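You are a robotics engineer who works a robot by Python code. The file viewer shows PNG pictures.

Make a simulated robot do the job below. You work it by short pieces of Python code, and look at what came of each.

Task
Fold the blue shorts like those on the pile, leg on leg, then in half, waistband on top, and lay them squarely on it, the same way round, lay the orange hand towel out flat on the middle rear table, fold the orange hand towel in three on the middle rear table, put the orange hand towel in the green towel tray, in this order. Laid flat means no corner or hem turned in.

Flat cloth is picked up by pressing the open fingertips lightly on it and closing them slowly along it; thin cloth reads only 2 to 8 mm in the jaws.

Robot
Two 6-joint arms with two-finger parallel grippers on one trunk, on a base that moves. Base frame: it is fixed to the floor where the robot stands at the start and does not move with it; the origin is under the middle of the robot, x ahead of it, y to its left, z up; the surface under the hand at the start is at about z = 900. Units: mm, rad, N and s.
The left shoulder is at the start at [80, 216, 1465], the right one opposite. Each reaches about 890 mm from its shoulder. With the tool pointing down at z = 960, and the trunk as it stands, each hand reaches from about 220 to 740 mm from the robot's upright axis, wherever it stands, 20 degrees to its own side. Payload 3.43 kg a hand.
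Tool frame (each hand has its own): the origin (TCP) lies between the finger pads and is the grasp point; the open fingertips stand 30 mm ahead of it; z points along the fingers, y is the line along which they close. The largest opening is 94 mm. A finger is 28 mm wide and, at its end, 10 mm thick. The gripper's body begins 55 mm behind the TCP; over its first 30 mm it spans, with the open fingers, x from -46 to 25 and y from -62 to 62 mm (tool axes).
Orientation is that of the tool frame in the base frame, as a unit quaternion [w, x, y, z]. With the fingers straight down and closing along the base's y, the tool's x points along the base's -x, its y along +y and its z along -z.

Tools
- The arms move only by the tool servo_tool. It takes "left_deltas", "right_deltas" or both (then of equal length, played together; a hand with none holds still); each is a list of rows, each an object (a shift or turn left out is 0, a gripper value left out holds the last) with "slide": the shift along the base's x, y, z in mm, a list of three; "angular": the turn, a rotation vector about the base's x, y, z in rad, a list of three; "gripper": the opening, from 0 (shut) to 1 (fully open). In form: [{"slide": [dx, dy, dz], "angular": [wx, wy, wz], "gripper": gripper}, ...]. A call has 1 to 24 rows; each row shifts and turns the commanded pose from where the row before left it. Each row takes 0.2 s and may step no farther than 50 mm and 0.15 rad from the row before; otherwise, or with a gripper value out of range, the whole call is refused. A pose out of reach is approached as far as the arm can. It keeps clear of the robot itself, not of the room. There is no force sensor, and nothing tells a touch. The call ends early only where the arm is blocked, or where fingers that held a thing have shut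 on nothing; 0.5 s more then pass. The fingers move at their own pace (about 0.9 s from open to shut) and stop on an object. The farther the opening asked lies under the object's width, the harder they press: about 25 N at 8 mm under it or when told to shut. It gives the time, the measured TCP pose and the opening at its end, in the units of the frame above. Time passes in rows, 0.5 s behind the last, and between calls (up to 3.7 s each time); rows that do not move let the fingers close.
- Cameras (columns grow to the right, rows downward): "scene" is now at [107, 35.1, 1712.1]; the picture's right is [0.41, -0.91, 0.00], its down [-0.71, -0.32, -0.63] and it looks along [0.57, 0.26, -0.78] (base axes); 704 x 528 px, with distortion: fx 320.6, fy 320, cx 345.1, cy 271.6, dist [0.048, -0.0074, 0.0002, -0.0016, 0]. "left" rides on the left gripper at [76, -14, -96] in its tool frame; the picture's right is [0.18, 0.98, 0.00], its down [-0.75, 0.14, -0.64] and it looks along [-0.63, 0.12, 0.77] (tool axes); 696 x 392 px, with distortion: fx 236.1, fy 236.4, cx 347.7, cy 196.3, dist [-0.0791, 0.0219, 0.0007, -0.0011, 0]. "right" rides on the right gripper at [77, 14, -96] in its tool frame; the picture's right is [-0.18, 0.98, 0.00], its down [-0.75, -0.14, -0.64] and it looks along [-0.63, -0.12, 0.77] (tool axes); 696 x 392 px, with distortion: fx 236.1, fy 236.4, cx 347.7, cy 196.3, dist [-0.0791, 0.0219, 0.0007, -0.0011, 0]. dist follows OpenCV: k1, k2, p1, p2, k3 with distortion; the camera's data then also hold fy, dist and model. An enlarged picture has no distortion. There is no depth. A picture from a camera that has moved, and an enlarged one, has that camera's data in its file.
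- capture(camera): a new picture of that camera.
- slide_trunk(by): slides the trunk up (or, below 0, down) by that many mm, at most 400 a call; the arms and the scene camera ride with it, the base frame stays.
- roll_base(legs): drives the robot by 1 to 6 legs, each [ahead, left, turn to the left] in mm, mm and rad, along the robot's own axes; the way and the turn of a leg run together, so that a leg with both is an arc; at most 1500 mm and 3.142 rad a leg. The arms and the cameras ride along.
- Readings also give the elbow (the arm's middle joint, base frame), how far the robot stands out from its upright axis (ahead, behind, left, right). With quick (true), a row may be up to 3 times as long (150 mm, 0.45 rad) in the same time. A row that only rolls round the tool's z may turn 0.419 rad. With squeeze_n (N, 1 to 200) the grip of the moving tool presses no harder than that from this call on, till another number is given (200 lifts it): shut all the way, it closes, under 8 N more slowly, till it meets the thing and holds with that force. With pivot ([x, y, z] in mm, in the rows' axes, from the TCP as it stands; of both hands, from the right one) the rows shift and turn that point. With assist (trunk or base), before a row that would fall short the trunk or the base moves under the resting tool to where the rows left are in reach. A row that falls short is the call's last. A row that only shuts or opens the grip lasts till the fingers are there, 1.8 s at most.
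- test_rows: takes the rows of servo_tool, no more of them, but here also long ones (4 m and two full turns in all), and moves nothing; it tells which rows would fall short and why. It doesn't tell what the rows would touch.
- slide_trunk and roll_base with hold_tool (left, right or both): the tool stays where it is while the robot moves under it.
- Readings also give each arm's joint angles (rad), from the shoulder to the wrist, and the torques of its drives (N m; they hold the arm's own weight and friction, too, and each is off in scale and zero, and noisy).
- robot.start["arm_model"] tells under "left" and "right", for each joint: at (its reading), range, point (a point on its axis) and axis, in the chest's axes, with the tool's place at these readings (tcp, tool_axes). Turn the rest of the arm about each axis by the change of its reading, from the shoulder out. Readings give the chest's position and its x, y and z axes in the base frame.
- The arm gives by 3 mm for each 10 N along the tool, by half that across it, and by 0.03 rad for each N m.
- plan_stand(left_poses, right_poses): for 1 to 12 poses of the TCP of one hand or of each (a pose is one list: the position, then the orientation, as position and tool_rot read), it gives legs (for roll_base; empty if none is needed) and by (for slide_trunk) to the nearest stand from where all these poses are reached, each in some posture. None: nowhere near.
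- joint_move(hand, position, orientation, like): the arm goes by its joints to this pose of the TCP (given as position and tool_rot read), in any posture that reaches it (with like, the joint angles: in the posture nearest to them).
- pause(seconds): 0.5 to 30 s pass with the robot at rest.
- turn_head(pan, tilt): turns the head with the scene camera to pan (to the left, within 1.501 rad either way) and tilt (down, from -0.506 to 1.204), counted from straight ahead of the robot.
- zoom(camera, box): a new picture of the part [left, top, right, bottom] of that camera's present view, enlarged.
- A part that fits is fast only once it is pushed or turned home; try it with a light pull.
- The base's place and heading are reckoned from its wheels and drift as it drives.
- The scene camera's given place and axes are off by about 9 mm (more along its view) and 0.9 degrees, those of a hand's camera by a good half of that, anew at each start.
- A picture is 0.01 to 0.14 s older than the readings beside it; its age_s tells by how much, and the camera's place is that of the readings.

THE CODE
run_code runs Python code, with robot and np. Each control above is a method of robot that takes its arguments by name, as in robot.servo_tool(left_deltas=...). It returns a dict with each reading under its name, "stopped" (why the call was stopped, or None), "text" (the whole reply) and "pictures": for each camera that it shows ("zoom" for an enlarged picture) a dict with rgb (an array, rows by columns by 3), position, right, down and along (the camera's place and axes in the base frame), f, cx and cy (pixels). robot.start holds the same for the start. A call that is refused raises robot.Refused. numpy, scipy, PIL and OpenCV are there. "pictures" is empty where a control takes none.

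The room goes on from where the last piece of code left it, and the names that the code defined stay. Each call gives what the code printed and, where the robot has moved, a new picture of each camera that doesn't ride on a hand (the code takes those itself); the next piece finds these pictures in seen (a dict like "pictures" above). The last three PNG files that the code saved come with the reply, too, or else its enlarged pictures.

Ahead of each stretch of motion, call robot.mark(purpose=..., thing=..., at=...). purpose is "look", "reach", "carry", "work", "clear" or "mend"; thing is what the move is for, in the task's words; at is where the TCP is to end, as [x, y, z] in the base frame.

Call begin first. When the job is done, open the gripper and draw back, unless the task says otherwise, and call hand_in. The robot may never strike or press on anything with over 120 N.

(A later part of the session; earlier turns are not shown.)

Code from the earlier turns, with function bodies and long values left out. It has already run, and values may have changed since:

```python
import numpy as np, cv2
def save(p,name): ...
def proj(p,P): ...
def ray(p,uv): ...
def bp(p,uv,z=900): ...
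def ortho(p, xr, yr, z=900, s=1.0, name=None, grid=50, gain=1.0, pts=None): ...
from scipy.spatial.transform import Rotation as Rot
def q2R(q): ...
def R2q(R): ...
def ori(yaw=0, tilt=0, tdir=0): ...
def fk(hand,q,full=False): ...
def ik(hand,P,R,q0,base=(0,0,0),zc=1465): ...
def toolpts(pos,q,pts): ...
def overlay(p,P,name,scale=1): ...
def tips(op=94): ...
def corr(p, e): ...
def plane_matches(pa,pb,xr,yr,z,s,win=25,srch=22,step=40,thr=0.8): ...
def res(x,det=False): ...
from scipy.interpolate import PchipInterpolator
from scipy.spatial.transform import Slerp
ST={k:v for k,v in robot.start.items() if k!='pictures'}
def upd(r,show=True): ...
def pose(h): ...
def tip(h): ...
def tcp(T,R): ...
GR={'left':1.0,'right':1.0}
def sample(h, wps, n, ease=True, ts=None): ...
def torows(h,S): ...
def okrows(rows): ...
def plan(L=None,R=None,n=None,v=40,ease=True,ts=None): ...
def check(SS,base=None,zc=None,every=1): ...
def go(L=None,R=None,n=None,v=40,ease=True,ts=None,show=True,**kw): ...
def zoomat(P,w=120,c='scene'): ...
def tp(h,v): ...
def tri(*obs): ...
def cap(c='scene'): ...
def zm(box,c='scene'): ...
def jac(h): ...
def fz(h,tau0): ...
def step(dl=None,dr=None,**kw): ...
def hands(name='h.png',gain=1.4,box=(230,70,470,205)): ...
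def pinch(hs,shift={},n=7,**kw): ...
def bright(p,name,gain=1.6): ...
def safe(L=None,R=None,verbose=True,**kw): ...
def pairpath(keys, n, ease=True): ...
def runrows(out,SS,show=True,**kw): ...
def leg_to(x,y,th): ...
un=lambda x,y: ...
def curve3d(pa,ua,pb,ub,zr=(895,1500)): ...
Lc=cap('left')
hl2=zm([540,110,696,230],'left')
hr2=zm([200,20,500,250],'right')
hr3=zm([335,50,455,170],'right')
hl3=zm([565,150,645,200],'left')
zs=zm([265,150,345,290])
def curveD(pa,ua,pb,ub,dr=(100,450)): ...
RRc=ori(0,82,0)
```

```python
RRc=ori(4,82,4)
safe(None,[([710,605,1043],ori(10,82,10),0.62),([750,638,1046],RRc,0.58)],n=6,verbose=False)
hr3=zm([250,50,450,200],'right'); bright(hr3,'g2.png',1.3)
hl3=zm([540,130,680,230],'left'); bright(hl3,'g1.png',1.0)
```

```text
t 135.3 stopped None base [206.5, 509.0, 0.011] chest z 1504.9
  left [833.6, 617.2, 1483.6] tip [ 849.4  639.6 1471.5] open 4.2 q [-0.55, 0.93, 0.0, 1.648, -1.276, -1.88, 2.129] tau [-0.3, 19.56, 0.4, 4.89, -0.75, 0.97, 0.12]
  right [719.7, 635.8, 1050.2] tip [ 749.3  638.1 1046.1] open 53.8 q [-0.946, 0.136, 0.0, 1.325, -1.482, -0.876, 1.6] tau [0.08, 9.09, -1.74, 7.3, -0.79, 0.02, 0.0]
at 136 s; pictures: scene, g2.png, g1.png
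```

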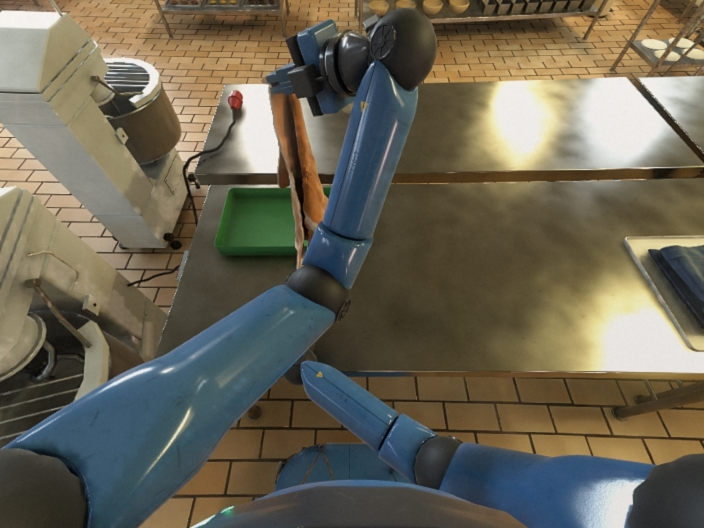

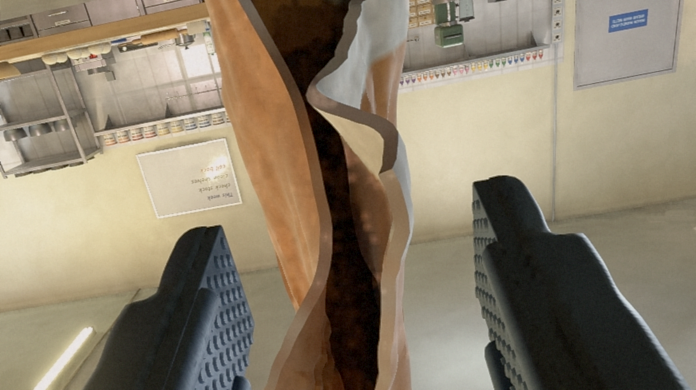

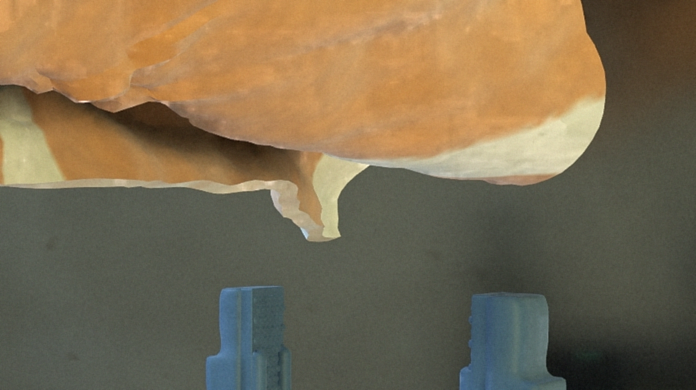

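```python
print('C',tri((hl3,(333,239)),(hr3,(388,171))))
print('tips',tri((hl3,(253,287)),(hr3,(473,182))),tp('right',[[14,27,30],[-14,27,30],[14,-27,30]]).round(1))
overlay(hl3,tp('right',tips(53.8)),'g1.png')
print('neighbour',curveD(hr3,[(270,45),(300,100),(318,170),(327,240),(310,305),(280,370)],hr2,[(305,10),(345,65),(375,120),(385,175),(378,215),(350,265),(327,287)],(120,400)))
print('end edge',curveD(hr3,[(390,135),(360,115),(335,107),(314,95)],hr2,[(433,132),(420,122),(400,120),(384,117),(390,100)],(120,300)))
```

```text
C (array([ 767.4,  652.2, 1033.5]), [1.9, 1.9])
tips (array([ 747.3,  670.8, 1036. ]), [4.9, 4.9]) [[ 745.3  664.9 1032.2]
 [ 749.2  665.2 1059.9]
 [ 749.5  611.1 1032.2]]
neighbour [[ 819.2  625.9 1003.3    0.4]
 [ 813.6  631.5 1018.6    0.5]
 [ 811.3  632.9 1038.7    0.4]
 [ 803.1  631.6 1058.5    0.2]
 [ 790.3  622.9 1073.7    0.2]
 [ 783.2  609.5 1090.7    0.2]]
end edge [[ 767.6  652.1 1025.     0.1]
 [ 786.5  646.9 1022.1    0. ]
 [ 797.1  641.1 1020.3    0. ]
 [ 798.9  636.  1016.5    0. ]]
at 136 s; pictures: g1.png
```

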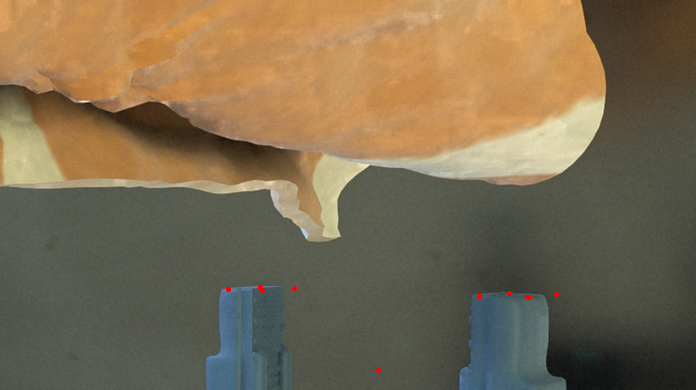

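```python
robot.mark(purpose='reach',thing='orange hand towel',at=[762,646,1046])
out,SS=plan(None,[([765,647,1043],RRc,0.46),([792,648,1042],RRc,0.4)],n=4)
out['right_deltas']+=[{'gripper':0.0}]
upd(robot.servo_tool(**out)); GR['right']=0.0
hr3=zm([250,50,450,200],'right'); bright(hr3,'g2.png',1.3)
hl3=zm([540,130,680,230],'left'); bright(hl3,'g1.png',1.0)
```

```text
t 138.0 stopped None base [206.5, 509.1, 0.011] chest z 1504.9
  left [833.6, 617.4, 1483.6] tip [ 849.4  639.8 1471.5] open 4.2 q [-0.55, 0.93, 0.0, 1.648, -1.276, -1.88, 2.129] tau [-0.43, 19.59, 0.35, 4.9, -0.75, 1.0, 0.12]
  right [763.3, 646.4, 1046.1] tip [ 792.9  648.4 1041.8] open 3.2 q [-0.88, 0.251, 0.0, 1.161, -1.522, -0.817, 1.656] tau [-0.03, 10.6, -1.5, 6.76, -0.72, -0.06, 0.05]
at 138 s; pictures: scene, g2.png, g1.png
```

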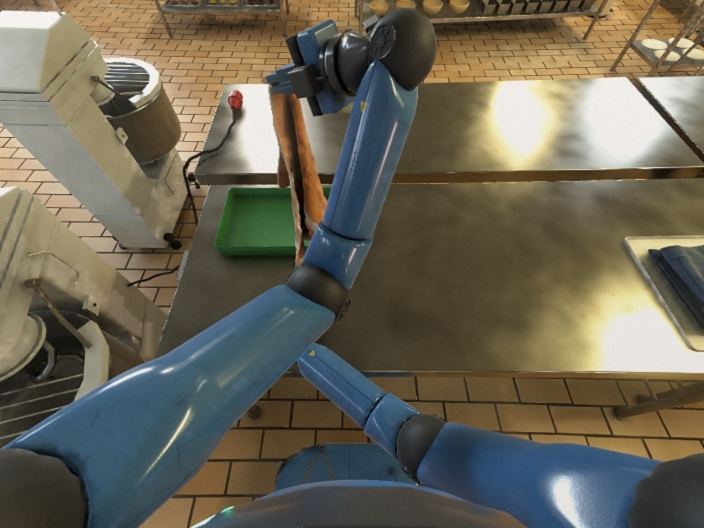

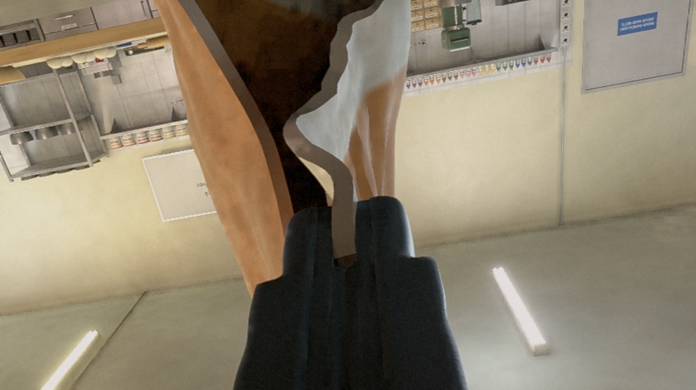

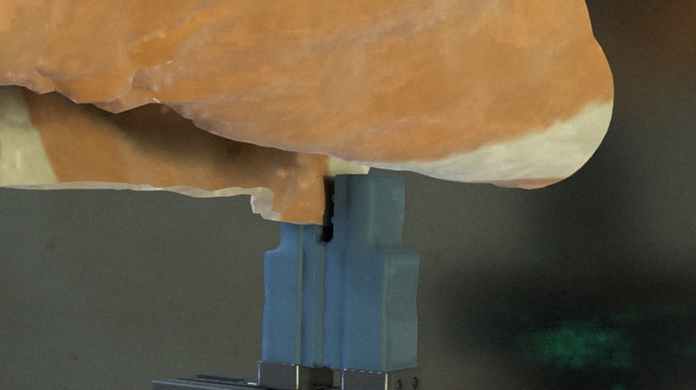

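```python
def pairkeys(keys,n,RLs,RRs,ease=True):
    # keys: (u, centre, unit-ish direction right->left, distance); orientations slerped over their own lists of (u,R)
    TL,TR=tip('left'),tip('right'); d0=np.linalg.norm(TL-TR)
    U=np.r_[0,[k[0] for k in keys]]; V=np.array([[*((TL+TR)/2),*((TL-TR)/d0),d0]]+[[*k[1],*(np.array(k[2])/np.linalg.norm(k[2])),k[3]] for k in keys])
    u=np.arange(1,n+1)/n
    if ease: u=0.55*u+0.45*(0.5-0.5*np.cos(np.pi*u))
    u=np.clip(u,0,1); V=PchipInterpolator(U,V)(u); SS={}
    for h,s,Rs in(('left',1,RLs),('right',-1,RRs)):
        Rr=Slerp([0]+[r[0] for r in Rs],Rot.concatenate([pose(h)[1]]+[r[1] for r in Rs]))(u)
        SS[h]=[(tcp(v[:3]+s*v[3:6]/np.linalg.norm(v[3:6])*v[6]/2,Rr[i]),Rr[i],GR[h]) for i,v in enumerate(V)]
    return {h+'_deltas':torows(h,SS[h]) for h in SS},SS
keys=[(0.35,[850,590,1300],[0.13,0.42,0.9],405),(0.68,[905,545,1305],[0.07,0.85,0.52],400),(1,[960,520,1275],[-0.02,1,0],405)]
RLs=[(0.4,ori(148,58,28)),(1,ori(165,34,0))]
RRs=[(0.4,ori(30,72,10)),(1,ori(90,45,0))]
out,SS=pairkeys(keys,18,RLs,RRs); check(SS); print([okrows(x) for x in out.values()]); print(robot.test_rows(**out)['text'])
qs={h:ST[h+'_joint angles'] for h in SS}; mind=[]
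def segd(a,b):
    t=np.linspace(0,1,15)[:,None]; A=np.vstack([a[i]*(1-t)+a[i+1]*t for i in range(len(a)-1)]); B=np.vstack([b[i]*(1-t)+b[i+1]*t for i in range(len(b)-1)])
    return np.linalg.norm(A[:,None]-B[None],axis=2).min()
def armgap(SS):
    qs={h:ST[h+'_joint angles'] for h in SS}; md=[]
    for i in range(len(SS['left'])):
        P={}
        for h in SS:
            qs[h],e,pts=ik(h,SS[h][i][0],SS[h][i][1],qs[h],ST['robot x, y, heading'],ST['chest position'][2]); P[h]=np.vstack([pts[3:6],SS[h][i][0]])
        md.append(round(segd(P['left'],P['right'])))
    return md
print(armgap(SS))
```

```text
left 18 rows; worst 0.0 qmin [-0.53  0.8   0.    1.53 -1.24 -1.93  2.13] qmax [-0.02  0.95  0.    1.9  -0.   -1.74  2.88] elbow low [ 569.  724. 1278.]
right 18 rows; worst 0.0 qmin [-0.85  0.01  0.    1.25 -1.46 -1.56 -1.54] qmax [-0.03  0.68  0.    1.95  0.08 -0.63  1.54] elbow low [ 325.  314. 1143.]
[True, True]
every row is in reach
[228, 220, 208, 195, 188, 190, 204, 231, 266, 300, 327, 349, 368, 383, 393, 399, 403, 405]
at 138 s; pictures: scene
```

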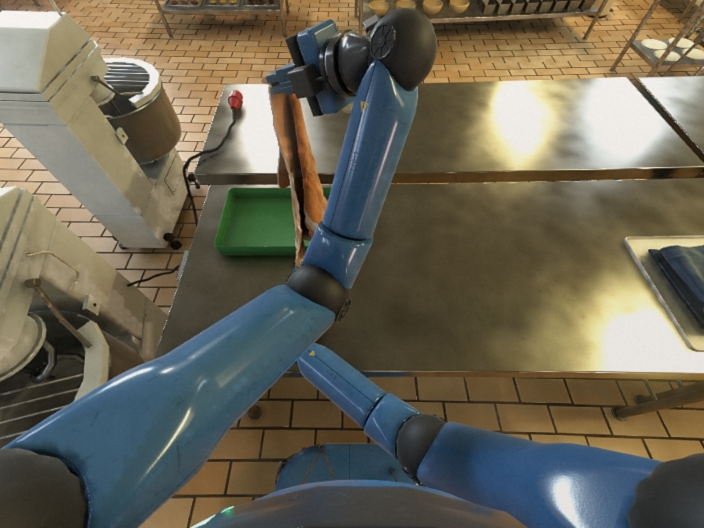

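```python
robot.mark(purpose='work',thing='orange hand towel',at=[943,318,1296])
runrows(out,SS)
zs=zm([190,90,520,340]); bright(zs,'g1.png',1.2)
bright(np.vstack([cap('left')['rgb'],cap('right')['rgb']]),'h.png',1.1)
```

```text
t 143.0 stopped None base [206.5, 509.1, 0.011] chest z 1504.9
  left [939.8, 722.9, 1299.4] tip [ 956.4  722.9 1274.4] open 4.2 q [-0.021, 0.799, 0.0, 1.529, -0.005, -1.738, 2.883] tau [-0.35, 20.03, 0.36, 6.57, -0.07, 0.66, 0.07]
  right [942.2, 318.1, 1296.5] tip [ 963.5  318.2 1275.4] open 2.9 q [-0.031, 0.674, 0.0, 1.677, -0.03, -1.56, -1.538] tau [-0.41, 15.15, -1.36, 6.06, -0.05, 0.66, 0.01]
at 144 s; pictures: scene, g1.png, h.png
```

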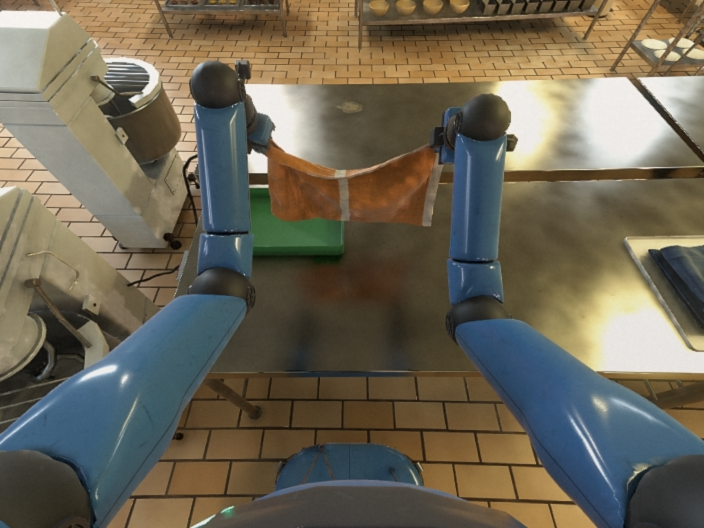

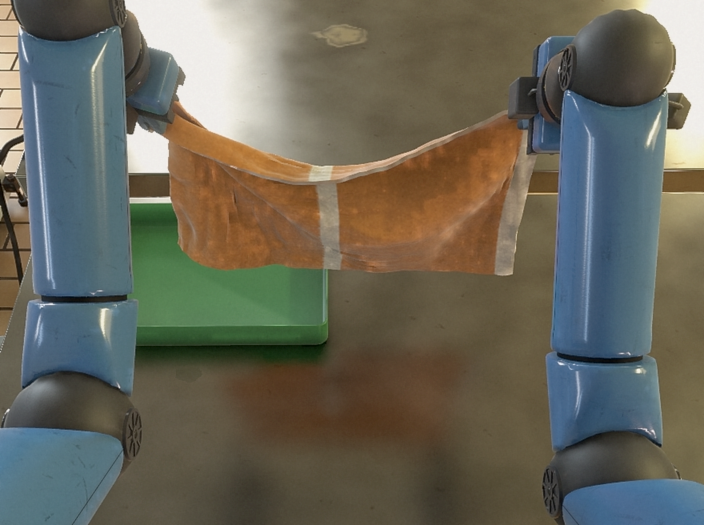

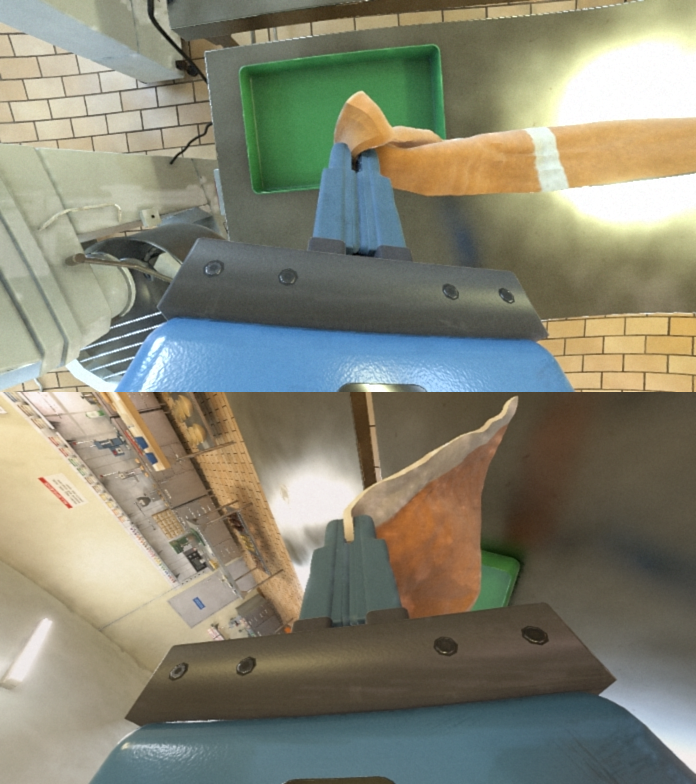

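```python
robot.mark(purpose='carry',thing='orange hand towel',at=[995,470,1299])
go([(tip('left')+[0,13,0],None)],[(tip('right')+[0,-13,0],None)],n=3,show=False)
upd(robot.roll_base(legs=[leg_to(265,235,0.02)]))
robot.pause(seconds=1.0)
zs=zm([230,110,470,290]); bright(zs,'g1.png',1.2)
bright(zm([280,50,520,200],'left'),'g2.png',1.1)
bright(zm([310,0,560,240],'right'),'g3.png',1.1)
```

```text
t 147.6 stopped None base [266.3, 230.6, 0.03] chest z 1504.9
  left [999.6, 464.0, 1300.0] tip [1016.3  464.2 1275.1] open 4.2 q [0.003, 0.799, 0.0, 1.531, 0.009, -1.74, 2.866] tau [0.32, 20.02, 0.39, 6.35, -0.21, 0.64, 0.09]
  right [1006.8, 33.8, 1295.3] tip [1028.    34.1 1274.1] open 2.9 q [-0.007, 0.672, 0.0, 1.676, -0.014, -1.56, -1.557] tau [-0.02, 15.56, -1.21, 5.78, 0.05, 0.74, -0.05]
at 150 s; pictures: scene, g1.png, g2.png, g3.png
```

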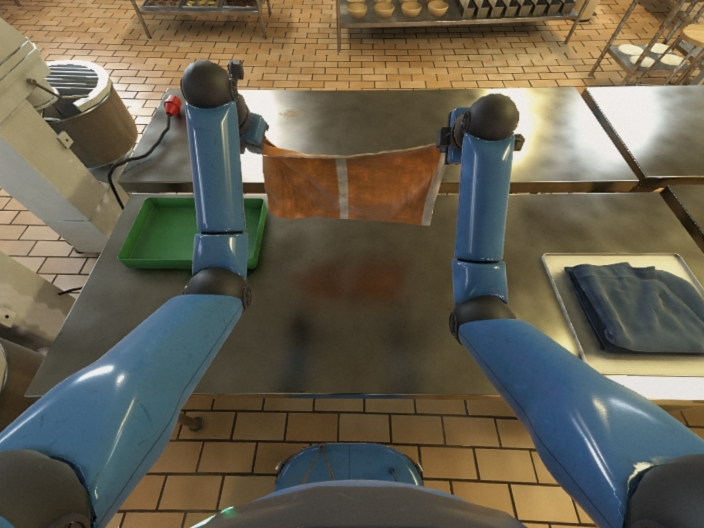

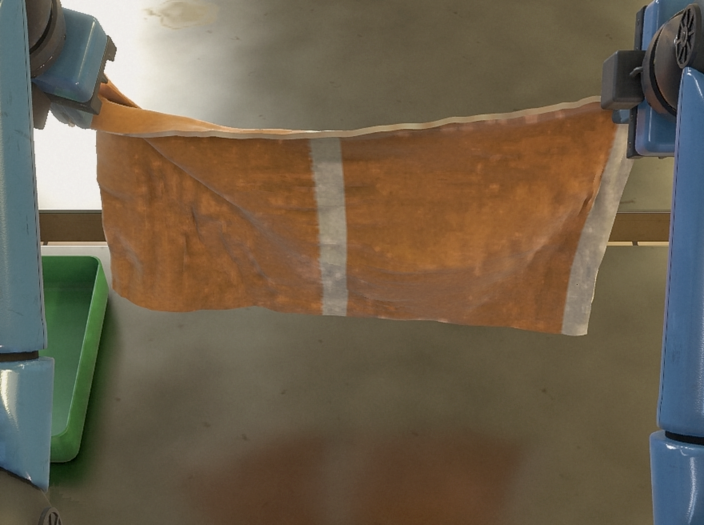

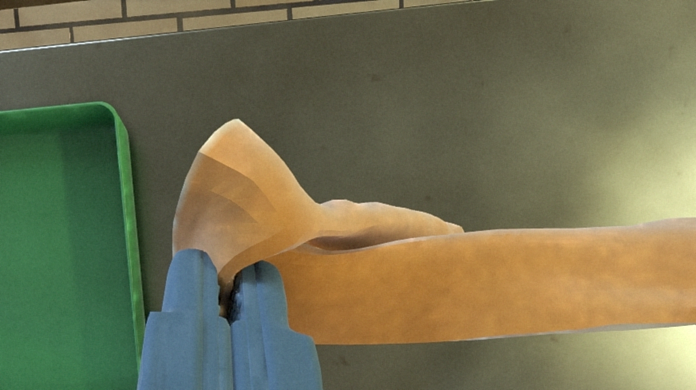

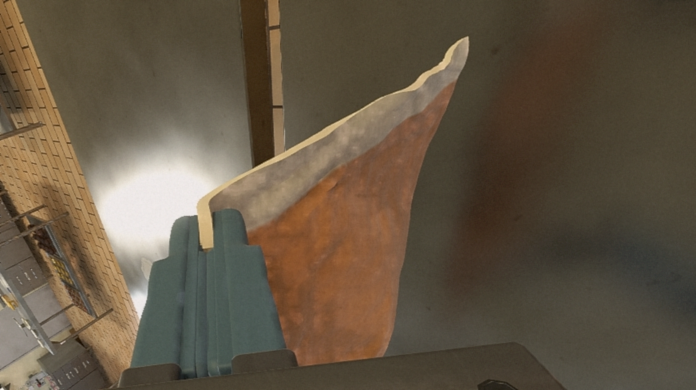

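```python
hl=zm([280,50,520,200],'left'); hr=zm([310,0,560,240],'right')
print(hl['position'])
for z in(960,990,1020,1100): print(z,bp(hl,[(463,230),(340,201),(310,247)],z).round())
print('D',tri((zs,(586,334)),(hr,(468,38))))
for x in(1020,1040):
    for uv in [(113,290),(135,307),(160,312),(333,316),(100,200)]:
        d=ray(zs,uv)[0]; print(x,uv,(zs['position']+d*(x-zs['position'][0])/d[0]).round())
```

```text
[1011.774481    462.15848391 1418.95166206]
960 [[1068.  285.  960.]
 [1096.  377.  960.]
 [1063.  401.  960.]]
990 [[1064.  296.  990.]
 [1090.  383.  990.]
 [1059.  405.  990.]]
1020 [[1061.  308. 1020.]
 [1085.  388. 1020.]
 [1056.  409. 1020.]]
1100 [[1051.  339. 1100.]
 [1070.  403. 1100.]
 [1047.  420. 1100.]]
D (array([1034.6,   14.4, 1002.4]), [1.7, 1.7])
1020 (113, 290) [1020.  485. 1068.]
1020 (135, 307) [1020.  468. 1044.]
1020 (160, 312) [1020.  444. 1037.]
1020 (333, 316) [1020.  272. 1037.]
1020 (100, 200) [1020.  473. 1180.]
1040 (113, 290) [1040.  493. 1046.]
1040 (135, 307) [1040.  475. 1022.]
1040 (160, 312) [1040.  451. 1015.]
1040 (333, 316) [1040.  273. 1014.]
1040 (100, 200) [1040.  480. 1162.]
at 153 s; pictures: 311_zoom.png, 312_zoom.png
```

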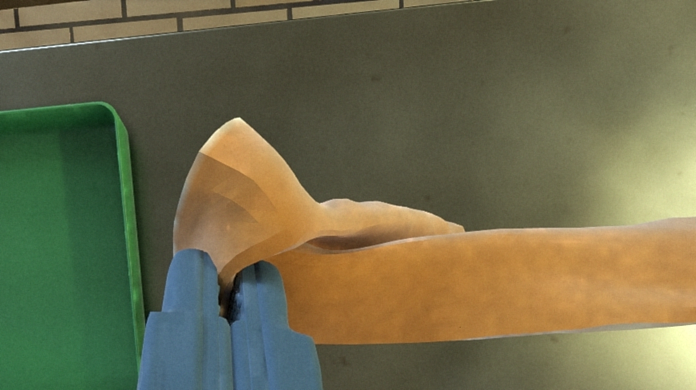

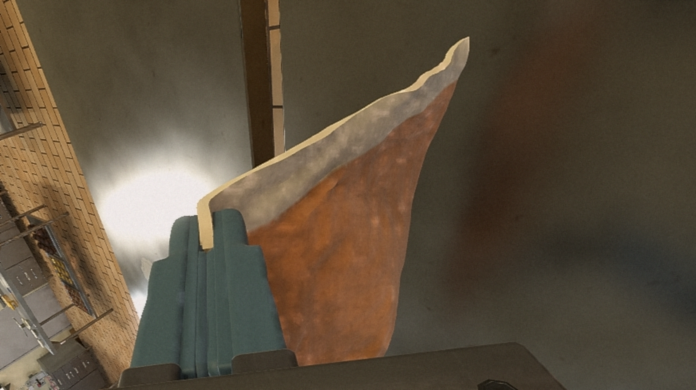

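```python
print('tray right',bp(cap(),[(262,270),(268,205)],925).round())
keys=[(0.2,[1000,232,1187],[-0.03,1,0],432),(0.5,[855,228,1050],[-0.04,1,0],432),(0.78,[720,226,948],[-0.05,1,-0.005],432),(1,[633,225,914.5],[-0.05,1,-0.012],432)]
RLs=[(0.2,ori(167,27,0)),(0.78,ori(169,5,0)),(1,ori(170,0,0))]
RRs=[(0.5,ori(91.5,48,1.5)),(1,ori(91.5,50,1.5))]
out,SS=pairkeys(keys,18,RLs,RRs); check(SS)
robot.mark(purpose='carry',thing='orange hand towel',at=[622,441,942])
runrows(out,SS)
zs=zm([200,230,500,410]); bright(zs,'g1.png',1.2)
ortho(zs,(540,1020),(-80,560),z=904,s=1.5,name='o0.png',gain=1.2)
bright(np.vstack([cap('left')['rgb'],cap('right')['rgb']]),'h.png',1.1)
```

```text
tray right [[ 908.  517.  925.]
 [1177.  542.  925.]]
left 18 rows; worst 0.0 qmin [-0.06 -0.2   0.    1.46 -0.   -1.75  2.87] qmax [-0.01  0.8   0.    1.9   0.   -1.68  2.99] elbow low [ 338.  448. 1141.]
right 18 rows; worst 0.0 qmin [ 0.01 -0.63  0.    1.66 -0.01 -1.52 -1.89] qmax [ 0.14  0.65  0.    1.94  0.26 -0.44 -1.56] elbow low [ 337.   18. 1141.]
Traceback (most recent call last):
  File "code80", line 8, in <module>
    runrows(out,SS)
    ~~~~~~~^^^^^^^^
  File "code45", line 15, in runrows
    assert all(okrows(x) for x in out.values()),'rows too long'
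           ~~~^^^^^^^^^^^^^^^^^^^^^^^^^^^^^^^^^
AssertionError: rows too long
at 153 s; pictures: none, as the robot has not moved
```

```python
keys=[(0.2,[1005,195,1190],[-0.03,1,0],432),(0.52,[855,188,1050],[-0.04,1,0],432),(0.8,[720,186,948],[-0.05,1,-0.005],432),(1,[634,185,914.5],[-0.05,1,-0.012],432)]
RLs=[(0.2,ori(163,27,0)),(0.8,ori(163,5,0)),(1,ori(162,0,0))]
out,SS=pairkeys(keys,21,RLs,RRs); check(SS)
robot.mark(purpose='carry',thing='orange hand towel',at=[623,401,942])
runrows(out,SS)
zs=zm([200,230,500,410]); bright(zs,'g1.png',1.2)
ortho(zs,(540,1020),(-100,540),z=904,s=1.5,name='o0.png',gain=1.2)
bright(np.vstack([cap('left')['rgb'],cap('right')['rgb']]),'h.png',1.1)
```

```text
left 21 rows; worst 0.0 qmin [-0.2  -0.19  0.    1.43 -0.03 -1.76  2.87] qmax [-0.02  0.8   0.    1.89  0.   -1.68  2.99] elbow low [ 339.  448. 1141.]
right 21 rows; worst 0.0 qmin [ 0.02 -0.6   0.    1.66  0.   -1.53 -2.45] qmax [ 0.47  0.65  0.    1.93  0.66 -0.6  -1.57] elbow low [ 342.   19. 1141.]
Traceback (most recent call last):
  File "code81", line 6, in <module>
    runrows(out,SS)
    ~~~~~~~^^^^^^^^
  File "code45", line 17, in runrows
    if 'would fall short' in t: raise RuntimeError(t)
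                                ^^^^^^^^^^^^^^^^^^^^^
RuntimeError: right hand would fall short: row 18, 19, 20, 21 (row 18: the arm would meet the robot's body; short by 13.0 mm and 0.0 rad; no clear posture reaches the last pose from here; it does with the base 100.0 mm ahead and 0.0 to the left; it does with the tool turned by [-0.122, -0.192, -0.14] rad about the base axes; with assist the robot looks for a place from which the rows are in reach)
at 153 s; pictures: scene
```

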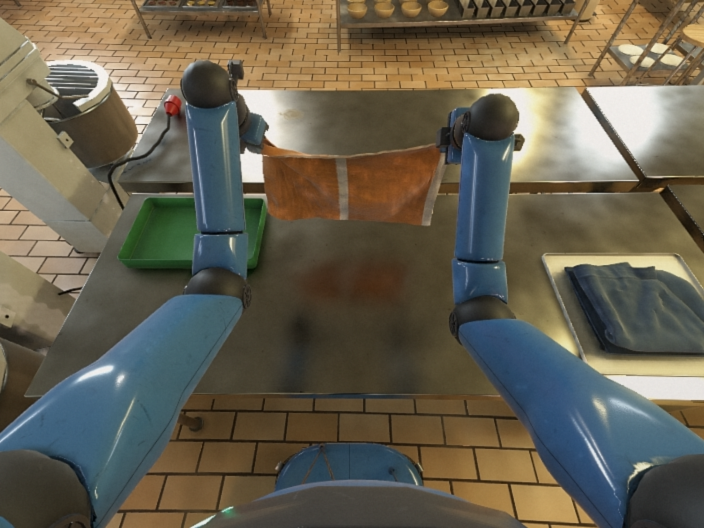

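```python
robot.mark(purpose='carry',thing='orange hand towel',at=[623,401,942])
upd(robot.roll_base(legs=[leg_to(255,155,0.03)]))
cy=ST['robot x, y, heading'][1]+28
keys=[(0.18,[990,cy,1190],[-0.03,1,0],432),(0.5,[850,cy,1050],[-0.04,1,0],432),(0.8,[718,cy,948],[-0.05,1,-0.005],432),(1,[634,cy,914.5],[-0.05,1,-0.012],432)]
RLs=[(0.2,ori(167,27,0)),(0.8,ori(170,5,0)),(1,ori(171,0,0))]
out,SS=pairkeys(keys,20,RLs,RRs); check(SS)
runrows(out,SS)
zs=zm([200,230,500,410]); bright(zs,'g1.png',1.2)
ortho(zs,(540,1020),(-100,540),z=904,s=1.5,name='o0.png',gain=1.2)
bright(np.vstack([cap('left')['rgb'],cap('right')['rgb']]),'h.png',1.1)
```

```text
t 154.5 stopped None base [256.7, 160.3, 0.03] chest z 1504.9
  left [986.7, 386.2, 1301.7] tip [1003.4  386.5 1276.8] open 4.2 q [0.002, 0.799, 0.0, 1.531, 0.007, -1.74, 2.866] tau [1.0, 19.83, 0.41, 6.63, -0.27, 0.65, 0.1]
  right [993.9, -44.0, 1295.6] tip [1015.2  -43.7 1274.5] open 2.9 q [-0.005, 0.672, 0.0, 1.676, -0.014, -1.56, -1.557] tau [-0.5, 15.37, -1.53, 5.95, 0.11, 0.72, -0.07]
left 20 rows; worst 0.0 qmin [-0.01 -0.17  0.    1.47 -0.   -1.74  2.87] qmax [ 0.06  0.79  0.    1.87  0.02 -1.68  2.9 ] elbow low [ 325.  378. 1141.]
right 20 rows; worst 0.0 qmin [-0.14 -0.6   0.    1.68 -0.25 -1.52 -1.56] qmax [ 0.01  0.64  0.    1.93 -0.   -0.46 -1.25] elbow low [ 340.  -53. 1141.]
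t 159.7 stopped None base [256.7, 160.1, 0.03] chest z 1504.9
  left [623.7, 410.2, 941.0] tip [623.8 410.1 911. ] open 4.2 q [0.093, -0.175, 0.0, 1.874, 0.003, -1.7, 2.873] tau [-0.57, 5.36, 0.35, 6.79, -0.06, -0.14, 0.04]
  right [622.5, -22.1, 937.1] tip [645.4 -21.7 917.7] open 2.9 q [-0.213, -0.592, 0.0, 1.915, -0.356, -0.494, -1.122] tau [0.41, -1.06, -1.21, 6.76, -0.12, 0.59, -0.02]
at 160 s; pictures: scene, g1.png, o0.png, h.png
```

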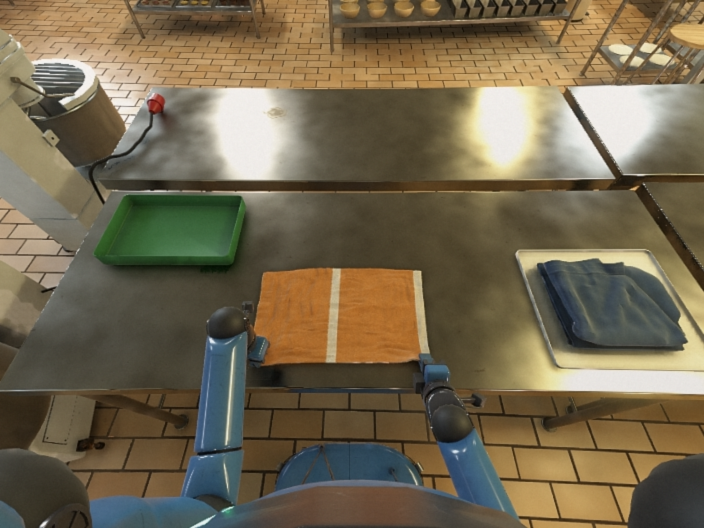

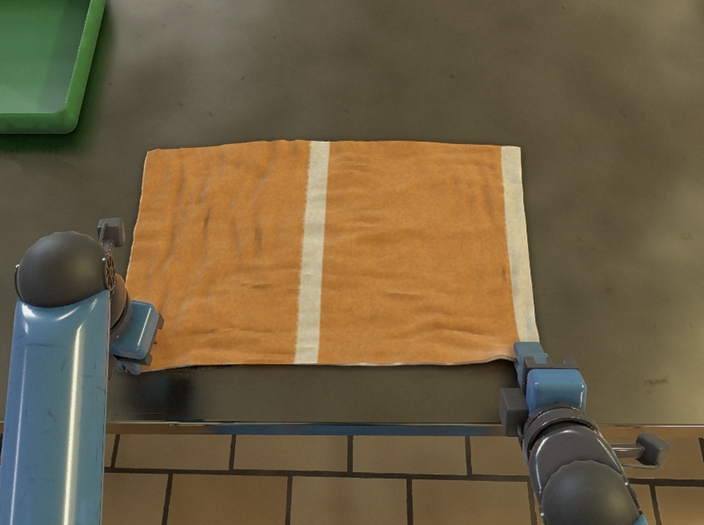

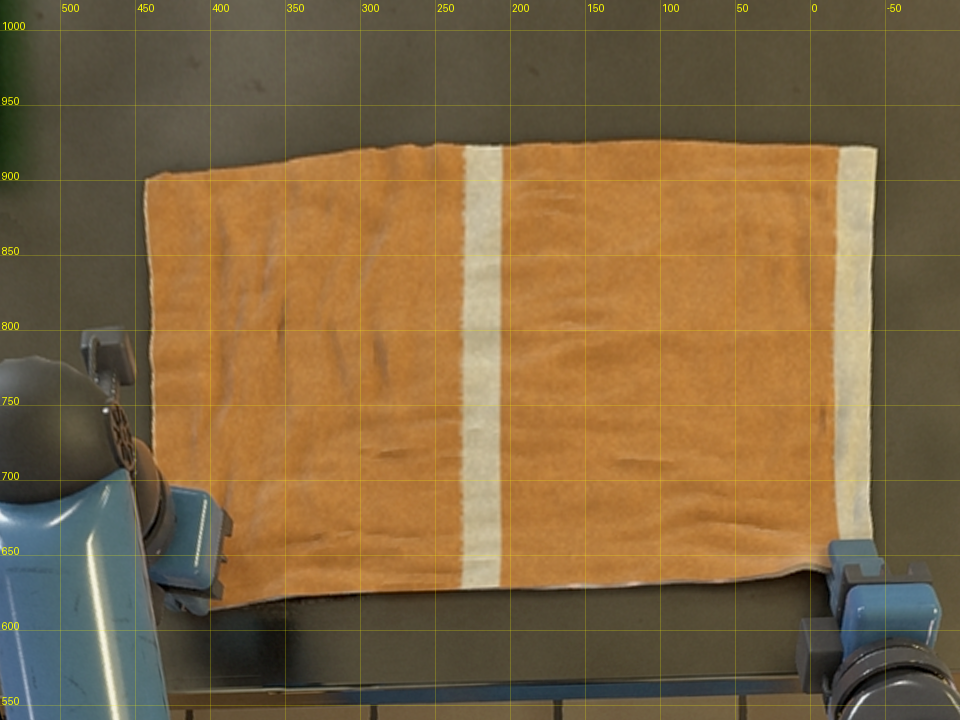

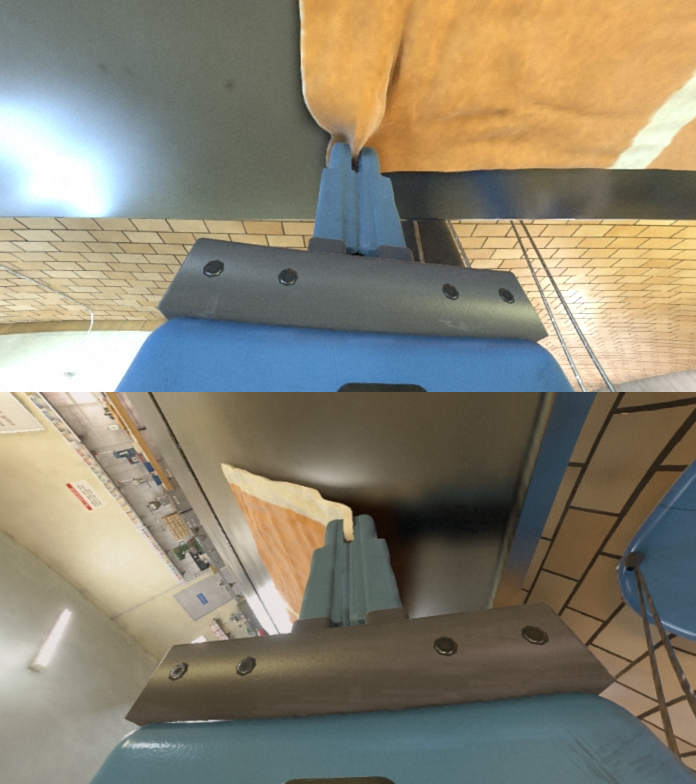

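```python
robot.mark(purpose='clear',thing='orange hand towel',at=[610,440,1000])
Lr=[{'slide':[0,0,-7]},{'slide':[0,4,0],'gripper':0.15},{'slide':[0,4.5,0],'gripper':0.25},{'slide':[0,4.5,0],'gripper':0.35},{'slide':[0,4,0],'gripper':0.45},{},{'slide':[0,0,15]},{'slide':[-5,8,30]},{'slide':[-8,10,25]}]
Rr=[{},{'slide':[0,0,2],'gripper':0.15},{'gripper':0.24},{},{'slide':[-15,0,0]},{'slide':[-25,0,2]},{'slide':[-10,0,15]},{'slide':[0,0,25]},{'slide':[0,0,20]}]
print(robot.test_rows(left_deltas=Lr,right_deltas=Rr)['text'])
upd(robot.servo_tool(left_deltas=Lr,right_deltas=Rr)); GR['left']=0.45; GR['right']=0.24
zs=zm([200,230,500,410]); bright(zs,'g1.png',1.2)
ortho(zs,(540,1020),(-100,540),z=904,s=1.5,name='o0.png',gain=1.2)
bright(np.vstack([cap('left')['rgb'],cap('right')['rgb']]),'h.png',1.1)
```

```text
every row is in reach
t 162.4 stopped None base [256.7, 160.1, 0.03] chest z 1504.9
  left [610.6, 445.0, 1003.7] tip [610.6 444.9 973.7] open 42.9 q [0.218, -0.171, 0.0, 2.07, 0.002, -1.899, 2.745] tau [-0.87, 5.4, 0.42, 6.74, -0.09, 0.06, 0.05]
  right [572.2, -22.1, 1001.4] tip [595.1 -21.7 982. ] open 23.0 q [-0.36, -0.778, 0.0, 2.19, -0.478, -0.634, -0.942] tau [-0.06, -3.66, -1.41, 7.04, -0.31, 0.57, 0.07]
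at 162 s; pictures: scene, g1.png, o0.png, h.png
```

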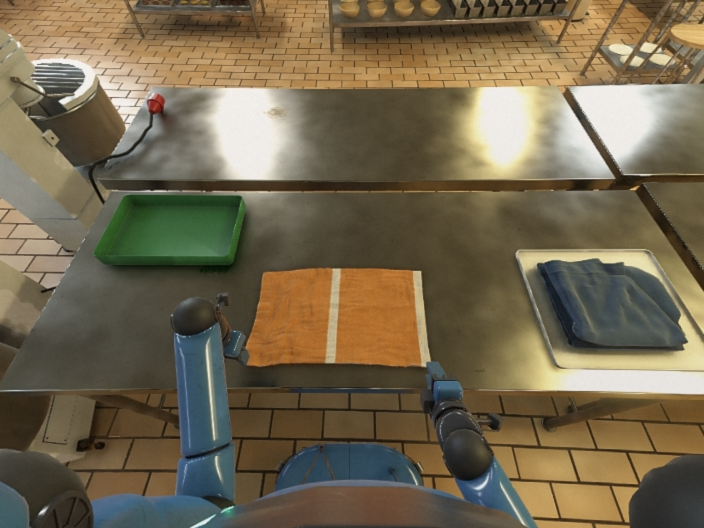

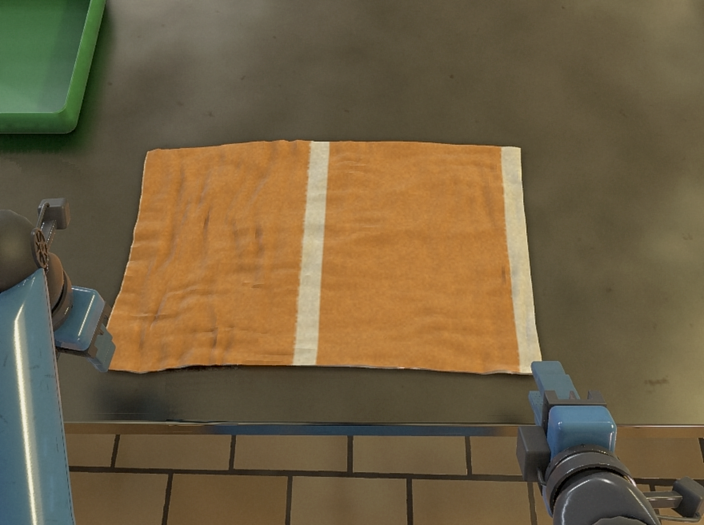

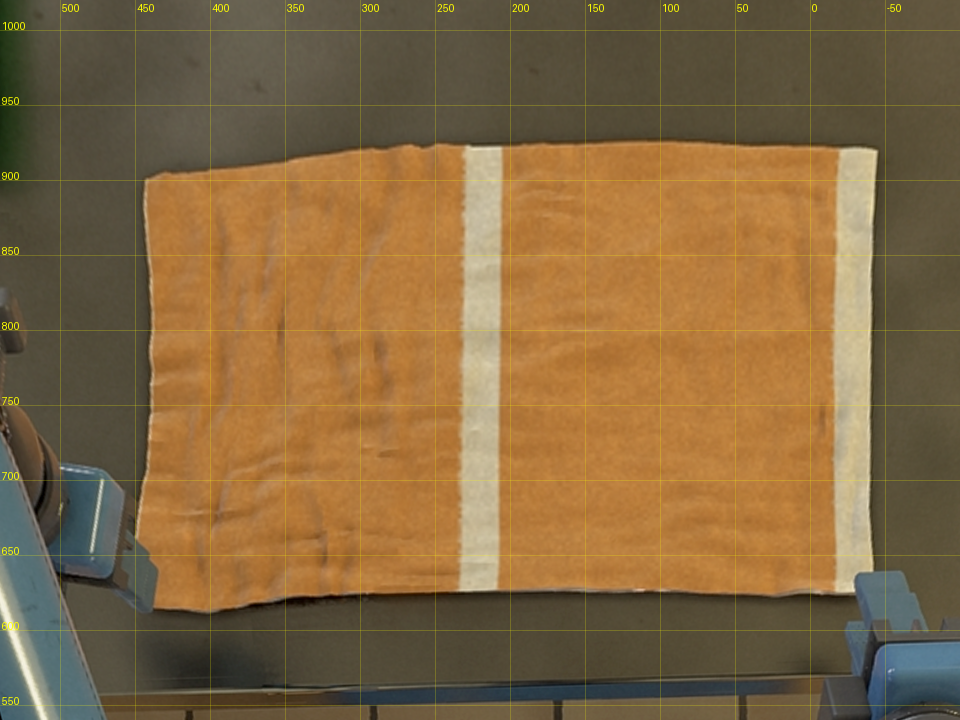

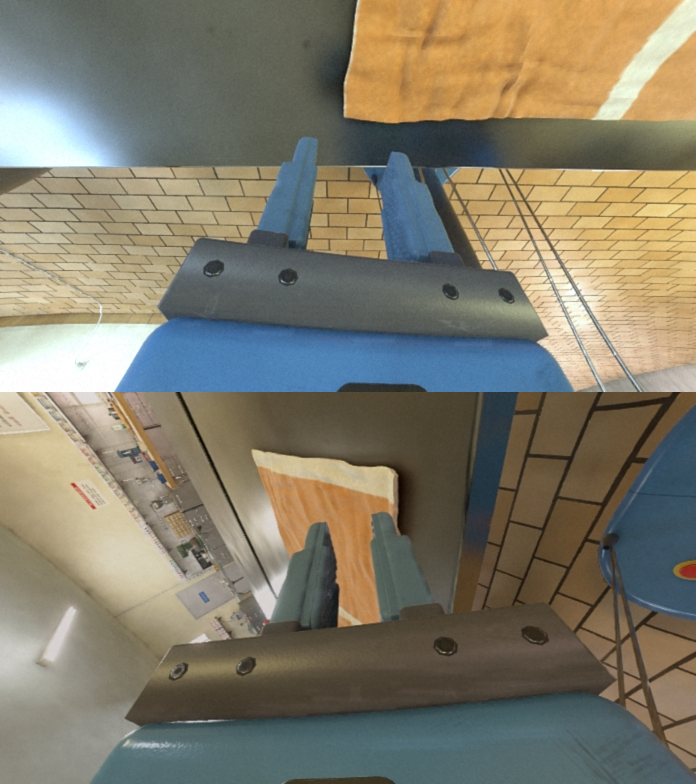

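```python
bright(zm([250,255,340,322]),'g1.png',1.2)
bright(zm([235,315,325,382]),'g2.png',1.2)
bright(zm([230,35,430,150],'right'),'g3.png',1.2)
```

```text
at 162 s; pictures: g1.png, g2.png, g3.png
```

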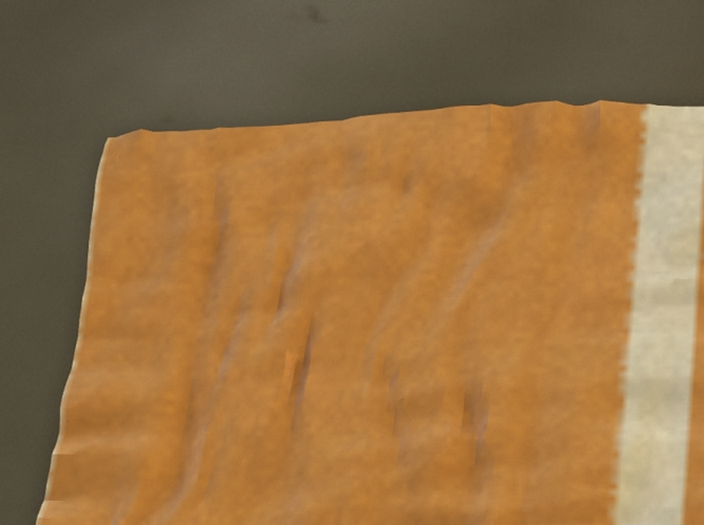

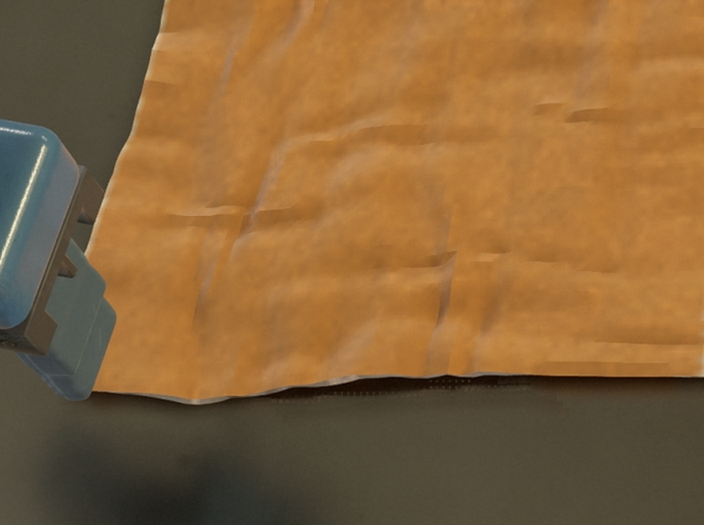

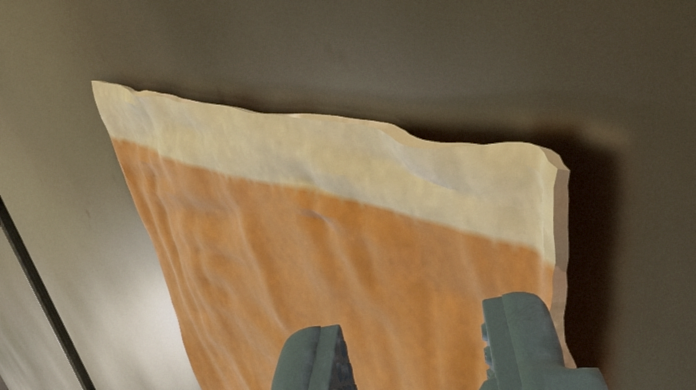

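```python
robot.mark(purpose='reach',thing='orange hand towel',at=[905,290,936])
upd(robot.roll_base(legs=[leg_to(268,405,-0.27)]))
zs=zoomat([770,200,904],320); ortho(zs,(540,1020),(-100,540),z=904,s=1.5,name='o0.png',gain=1.2)
```

```text
t 164.7 stopped None base [266.0, 397.5, -0.271] chest z 1504.9
  left [689.6, 564.4, 1004.0] tip [689.6 564.4 974. ] open 42.9 q [0.216, -0.169, 0.0, 2.066, 0.002, -1.899, 2.747] tau [-0.82, 4.6, 0.4, 7.07, -0.19, 0.02, 0.03]
  right [515.4, 129.3, 1001.0] tip [537.4 123.1 981.6] open 23.0 q [-0.36, -0.778, 0.0, 2.19, -0.478, -0.634, -0.942] tau [0.92, -3.87, -1.65, 6.77, -0.2, 0.64, -0.03]
at 165 s; pictures: scene, o0.png
```

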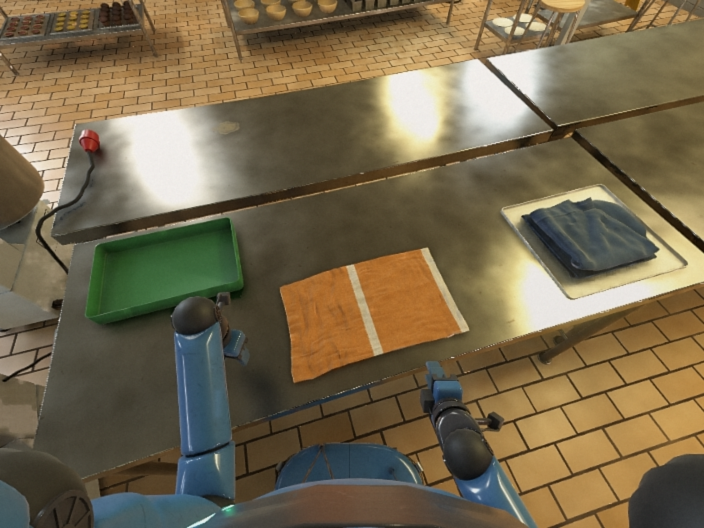

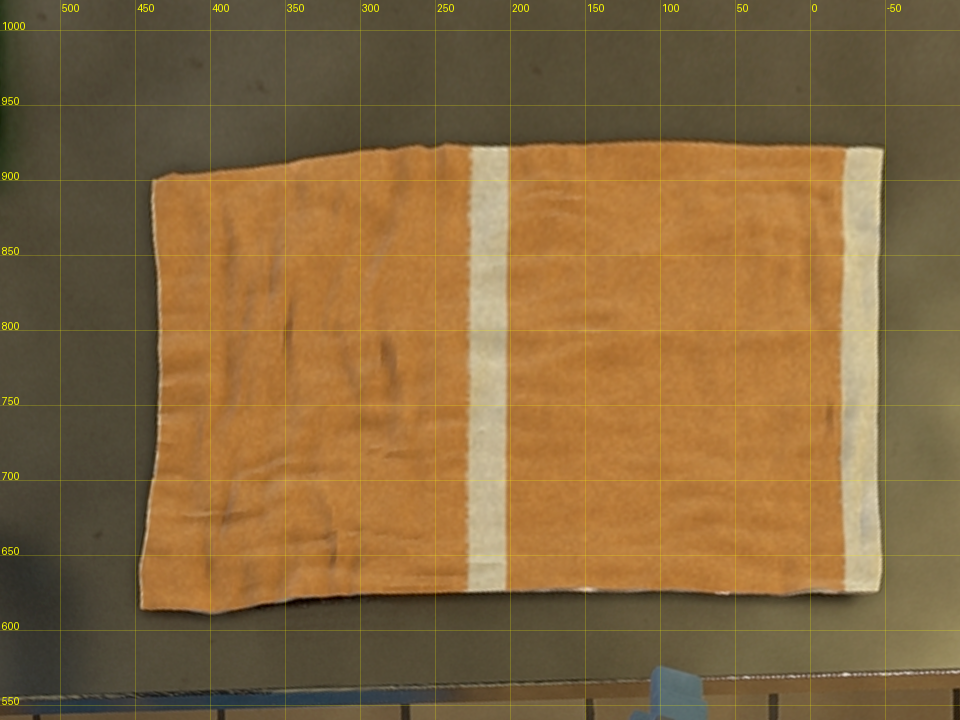

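```python
RL5=ori(0,0); RR5=ori(0,2)
Lw=[([800,440,1000],ori(78,8,-15),0.55),([903,284,1008],RL5,0.64)]
Rw=[([610,200,995],ori(38,32,5),0.45),([641,284,1008],ori(0,12,15),0.64)]
robot.mark(purpose='reach',thing='orange hand towel',at=[903,284,934])
out,SS=plan(Lw,Rw,ts=[.5,1],v=46,ease=False); check(SS,every=2); print(armgap(SS))
runrows(out,SS,show=False)
upd(robot.slide_trunk(by=-70),False)
go([([903,284,909],RL5)],[([641,284,909],RR5)],n=3,show=False)
T0={h:np.array(ST[h+'_joint torques']) for h in('left','right')}
step([0,0,-7.5],[0,0,-6])
bright(np.vstack([cap('left')['rgb'],cap('right')['rgb']]),'h.png',1.1)
```

```text
left 19 rows; worst 0.0 qmin [-0.27 -0.14  0.    0.93 -0.02 -1.9   0.54] qmax [ 0.16  0.72  0.    2.05  0.01 -1.65  2.66] elbow low [ 409.  582. 1141.]
right 19 rows; worst 0.0 qmin [-0.59 -0.74  0.    2.04 -0.39 -1.78 -0.95] qmax [-0.35 -0.05  0.    2.24 -0.01 -0.71  0.32] elbow low [ 281.  167. 1141.]
[408, 401, 393, 385, 375, 364, 351, 336, 322, 309, 296, 281, 264, 246, 229, 212, 196, 181, 167]
None [('left', array([902.3, 284. , 903.9]), 3.5), ('right', array([640.5, 284.9, 904.4]), 4.8)]
at 174 s; pictures: scene, h.png
```

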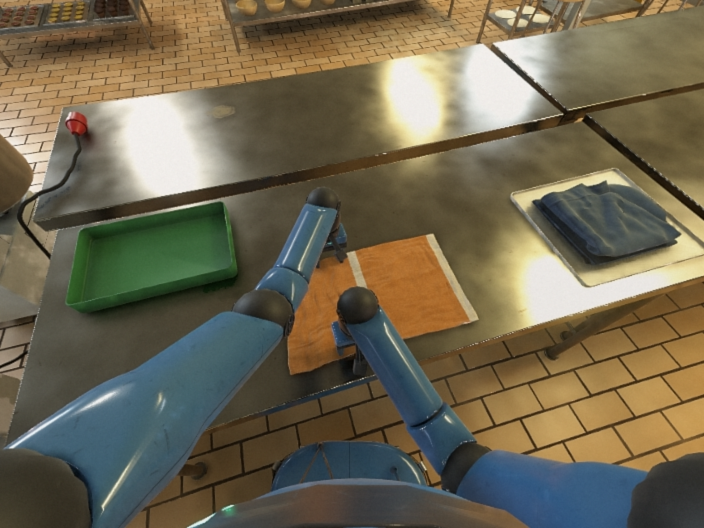

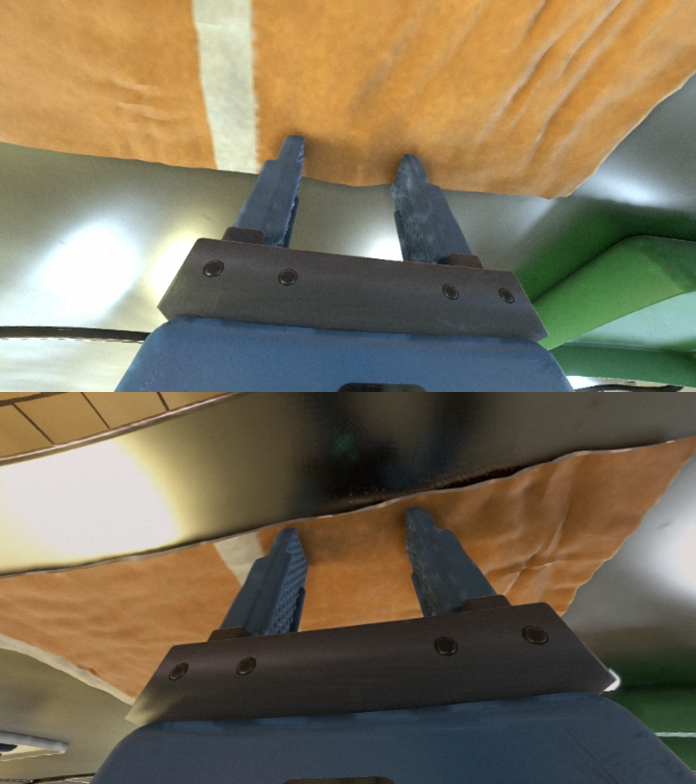

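```python
robot.mark(purpose='work',thing='orange hand towel',at=[902,284,934])
pinch(['left','right'],{'left':[0,0,-0.3],'right':[0,0,0]},n=7)
hands(gain=1.1)
```

```text
t 182.7 stopped None base [268.5, 395.9, -0.271] chest z 1434.4
  left [902.8, 284.1, 933.9] tip [902.7 283.9 903.9] open 11.5 q [-0.264, 0.721, 0.0, 0.817, 0.009, -1.534, 0.532] tau [0.2, 16.54, 0.38, 5.45, -0.32, 0.21, 0.0]
  right [639.5, 284.6, 934.7] tip [640.6 284.8 904.7] open 6.7 q [-0.595, 0.04, 0.0, 1.854, -0.007, -1.855, 0.321] tau [0.21, 5.7, -1.25, 4.88, 0.17, -0.03, 0.06]
at 183 s; pictures: scene, h.png
```

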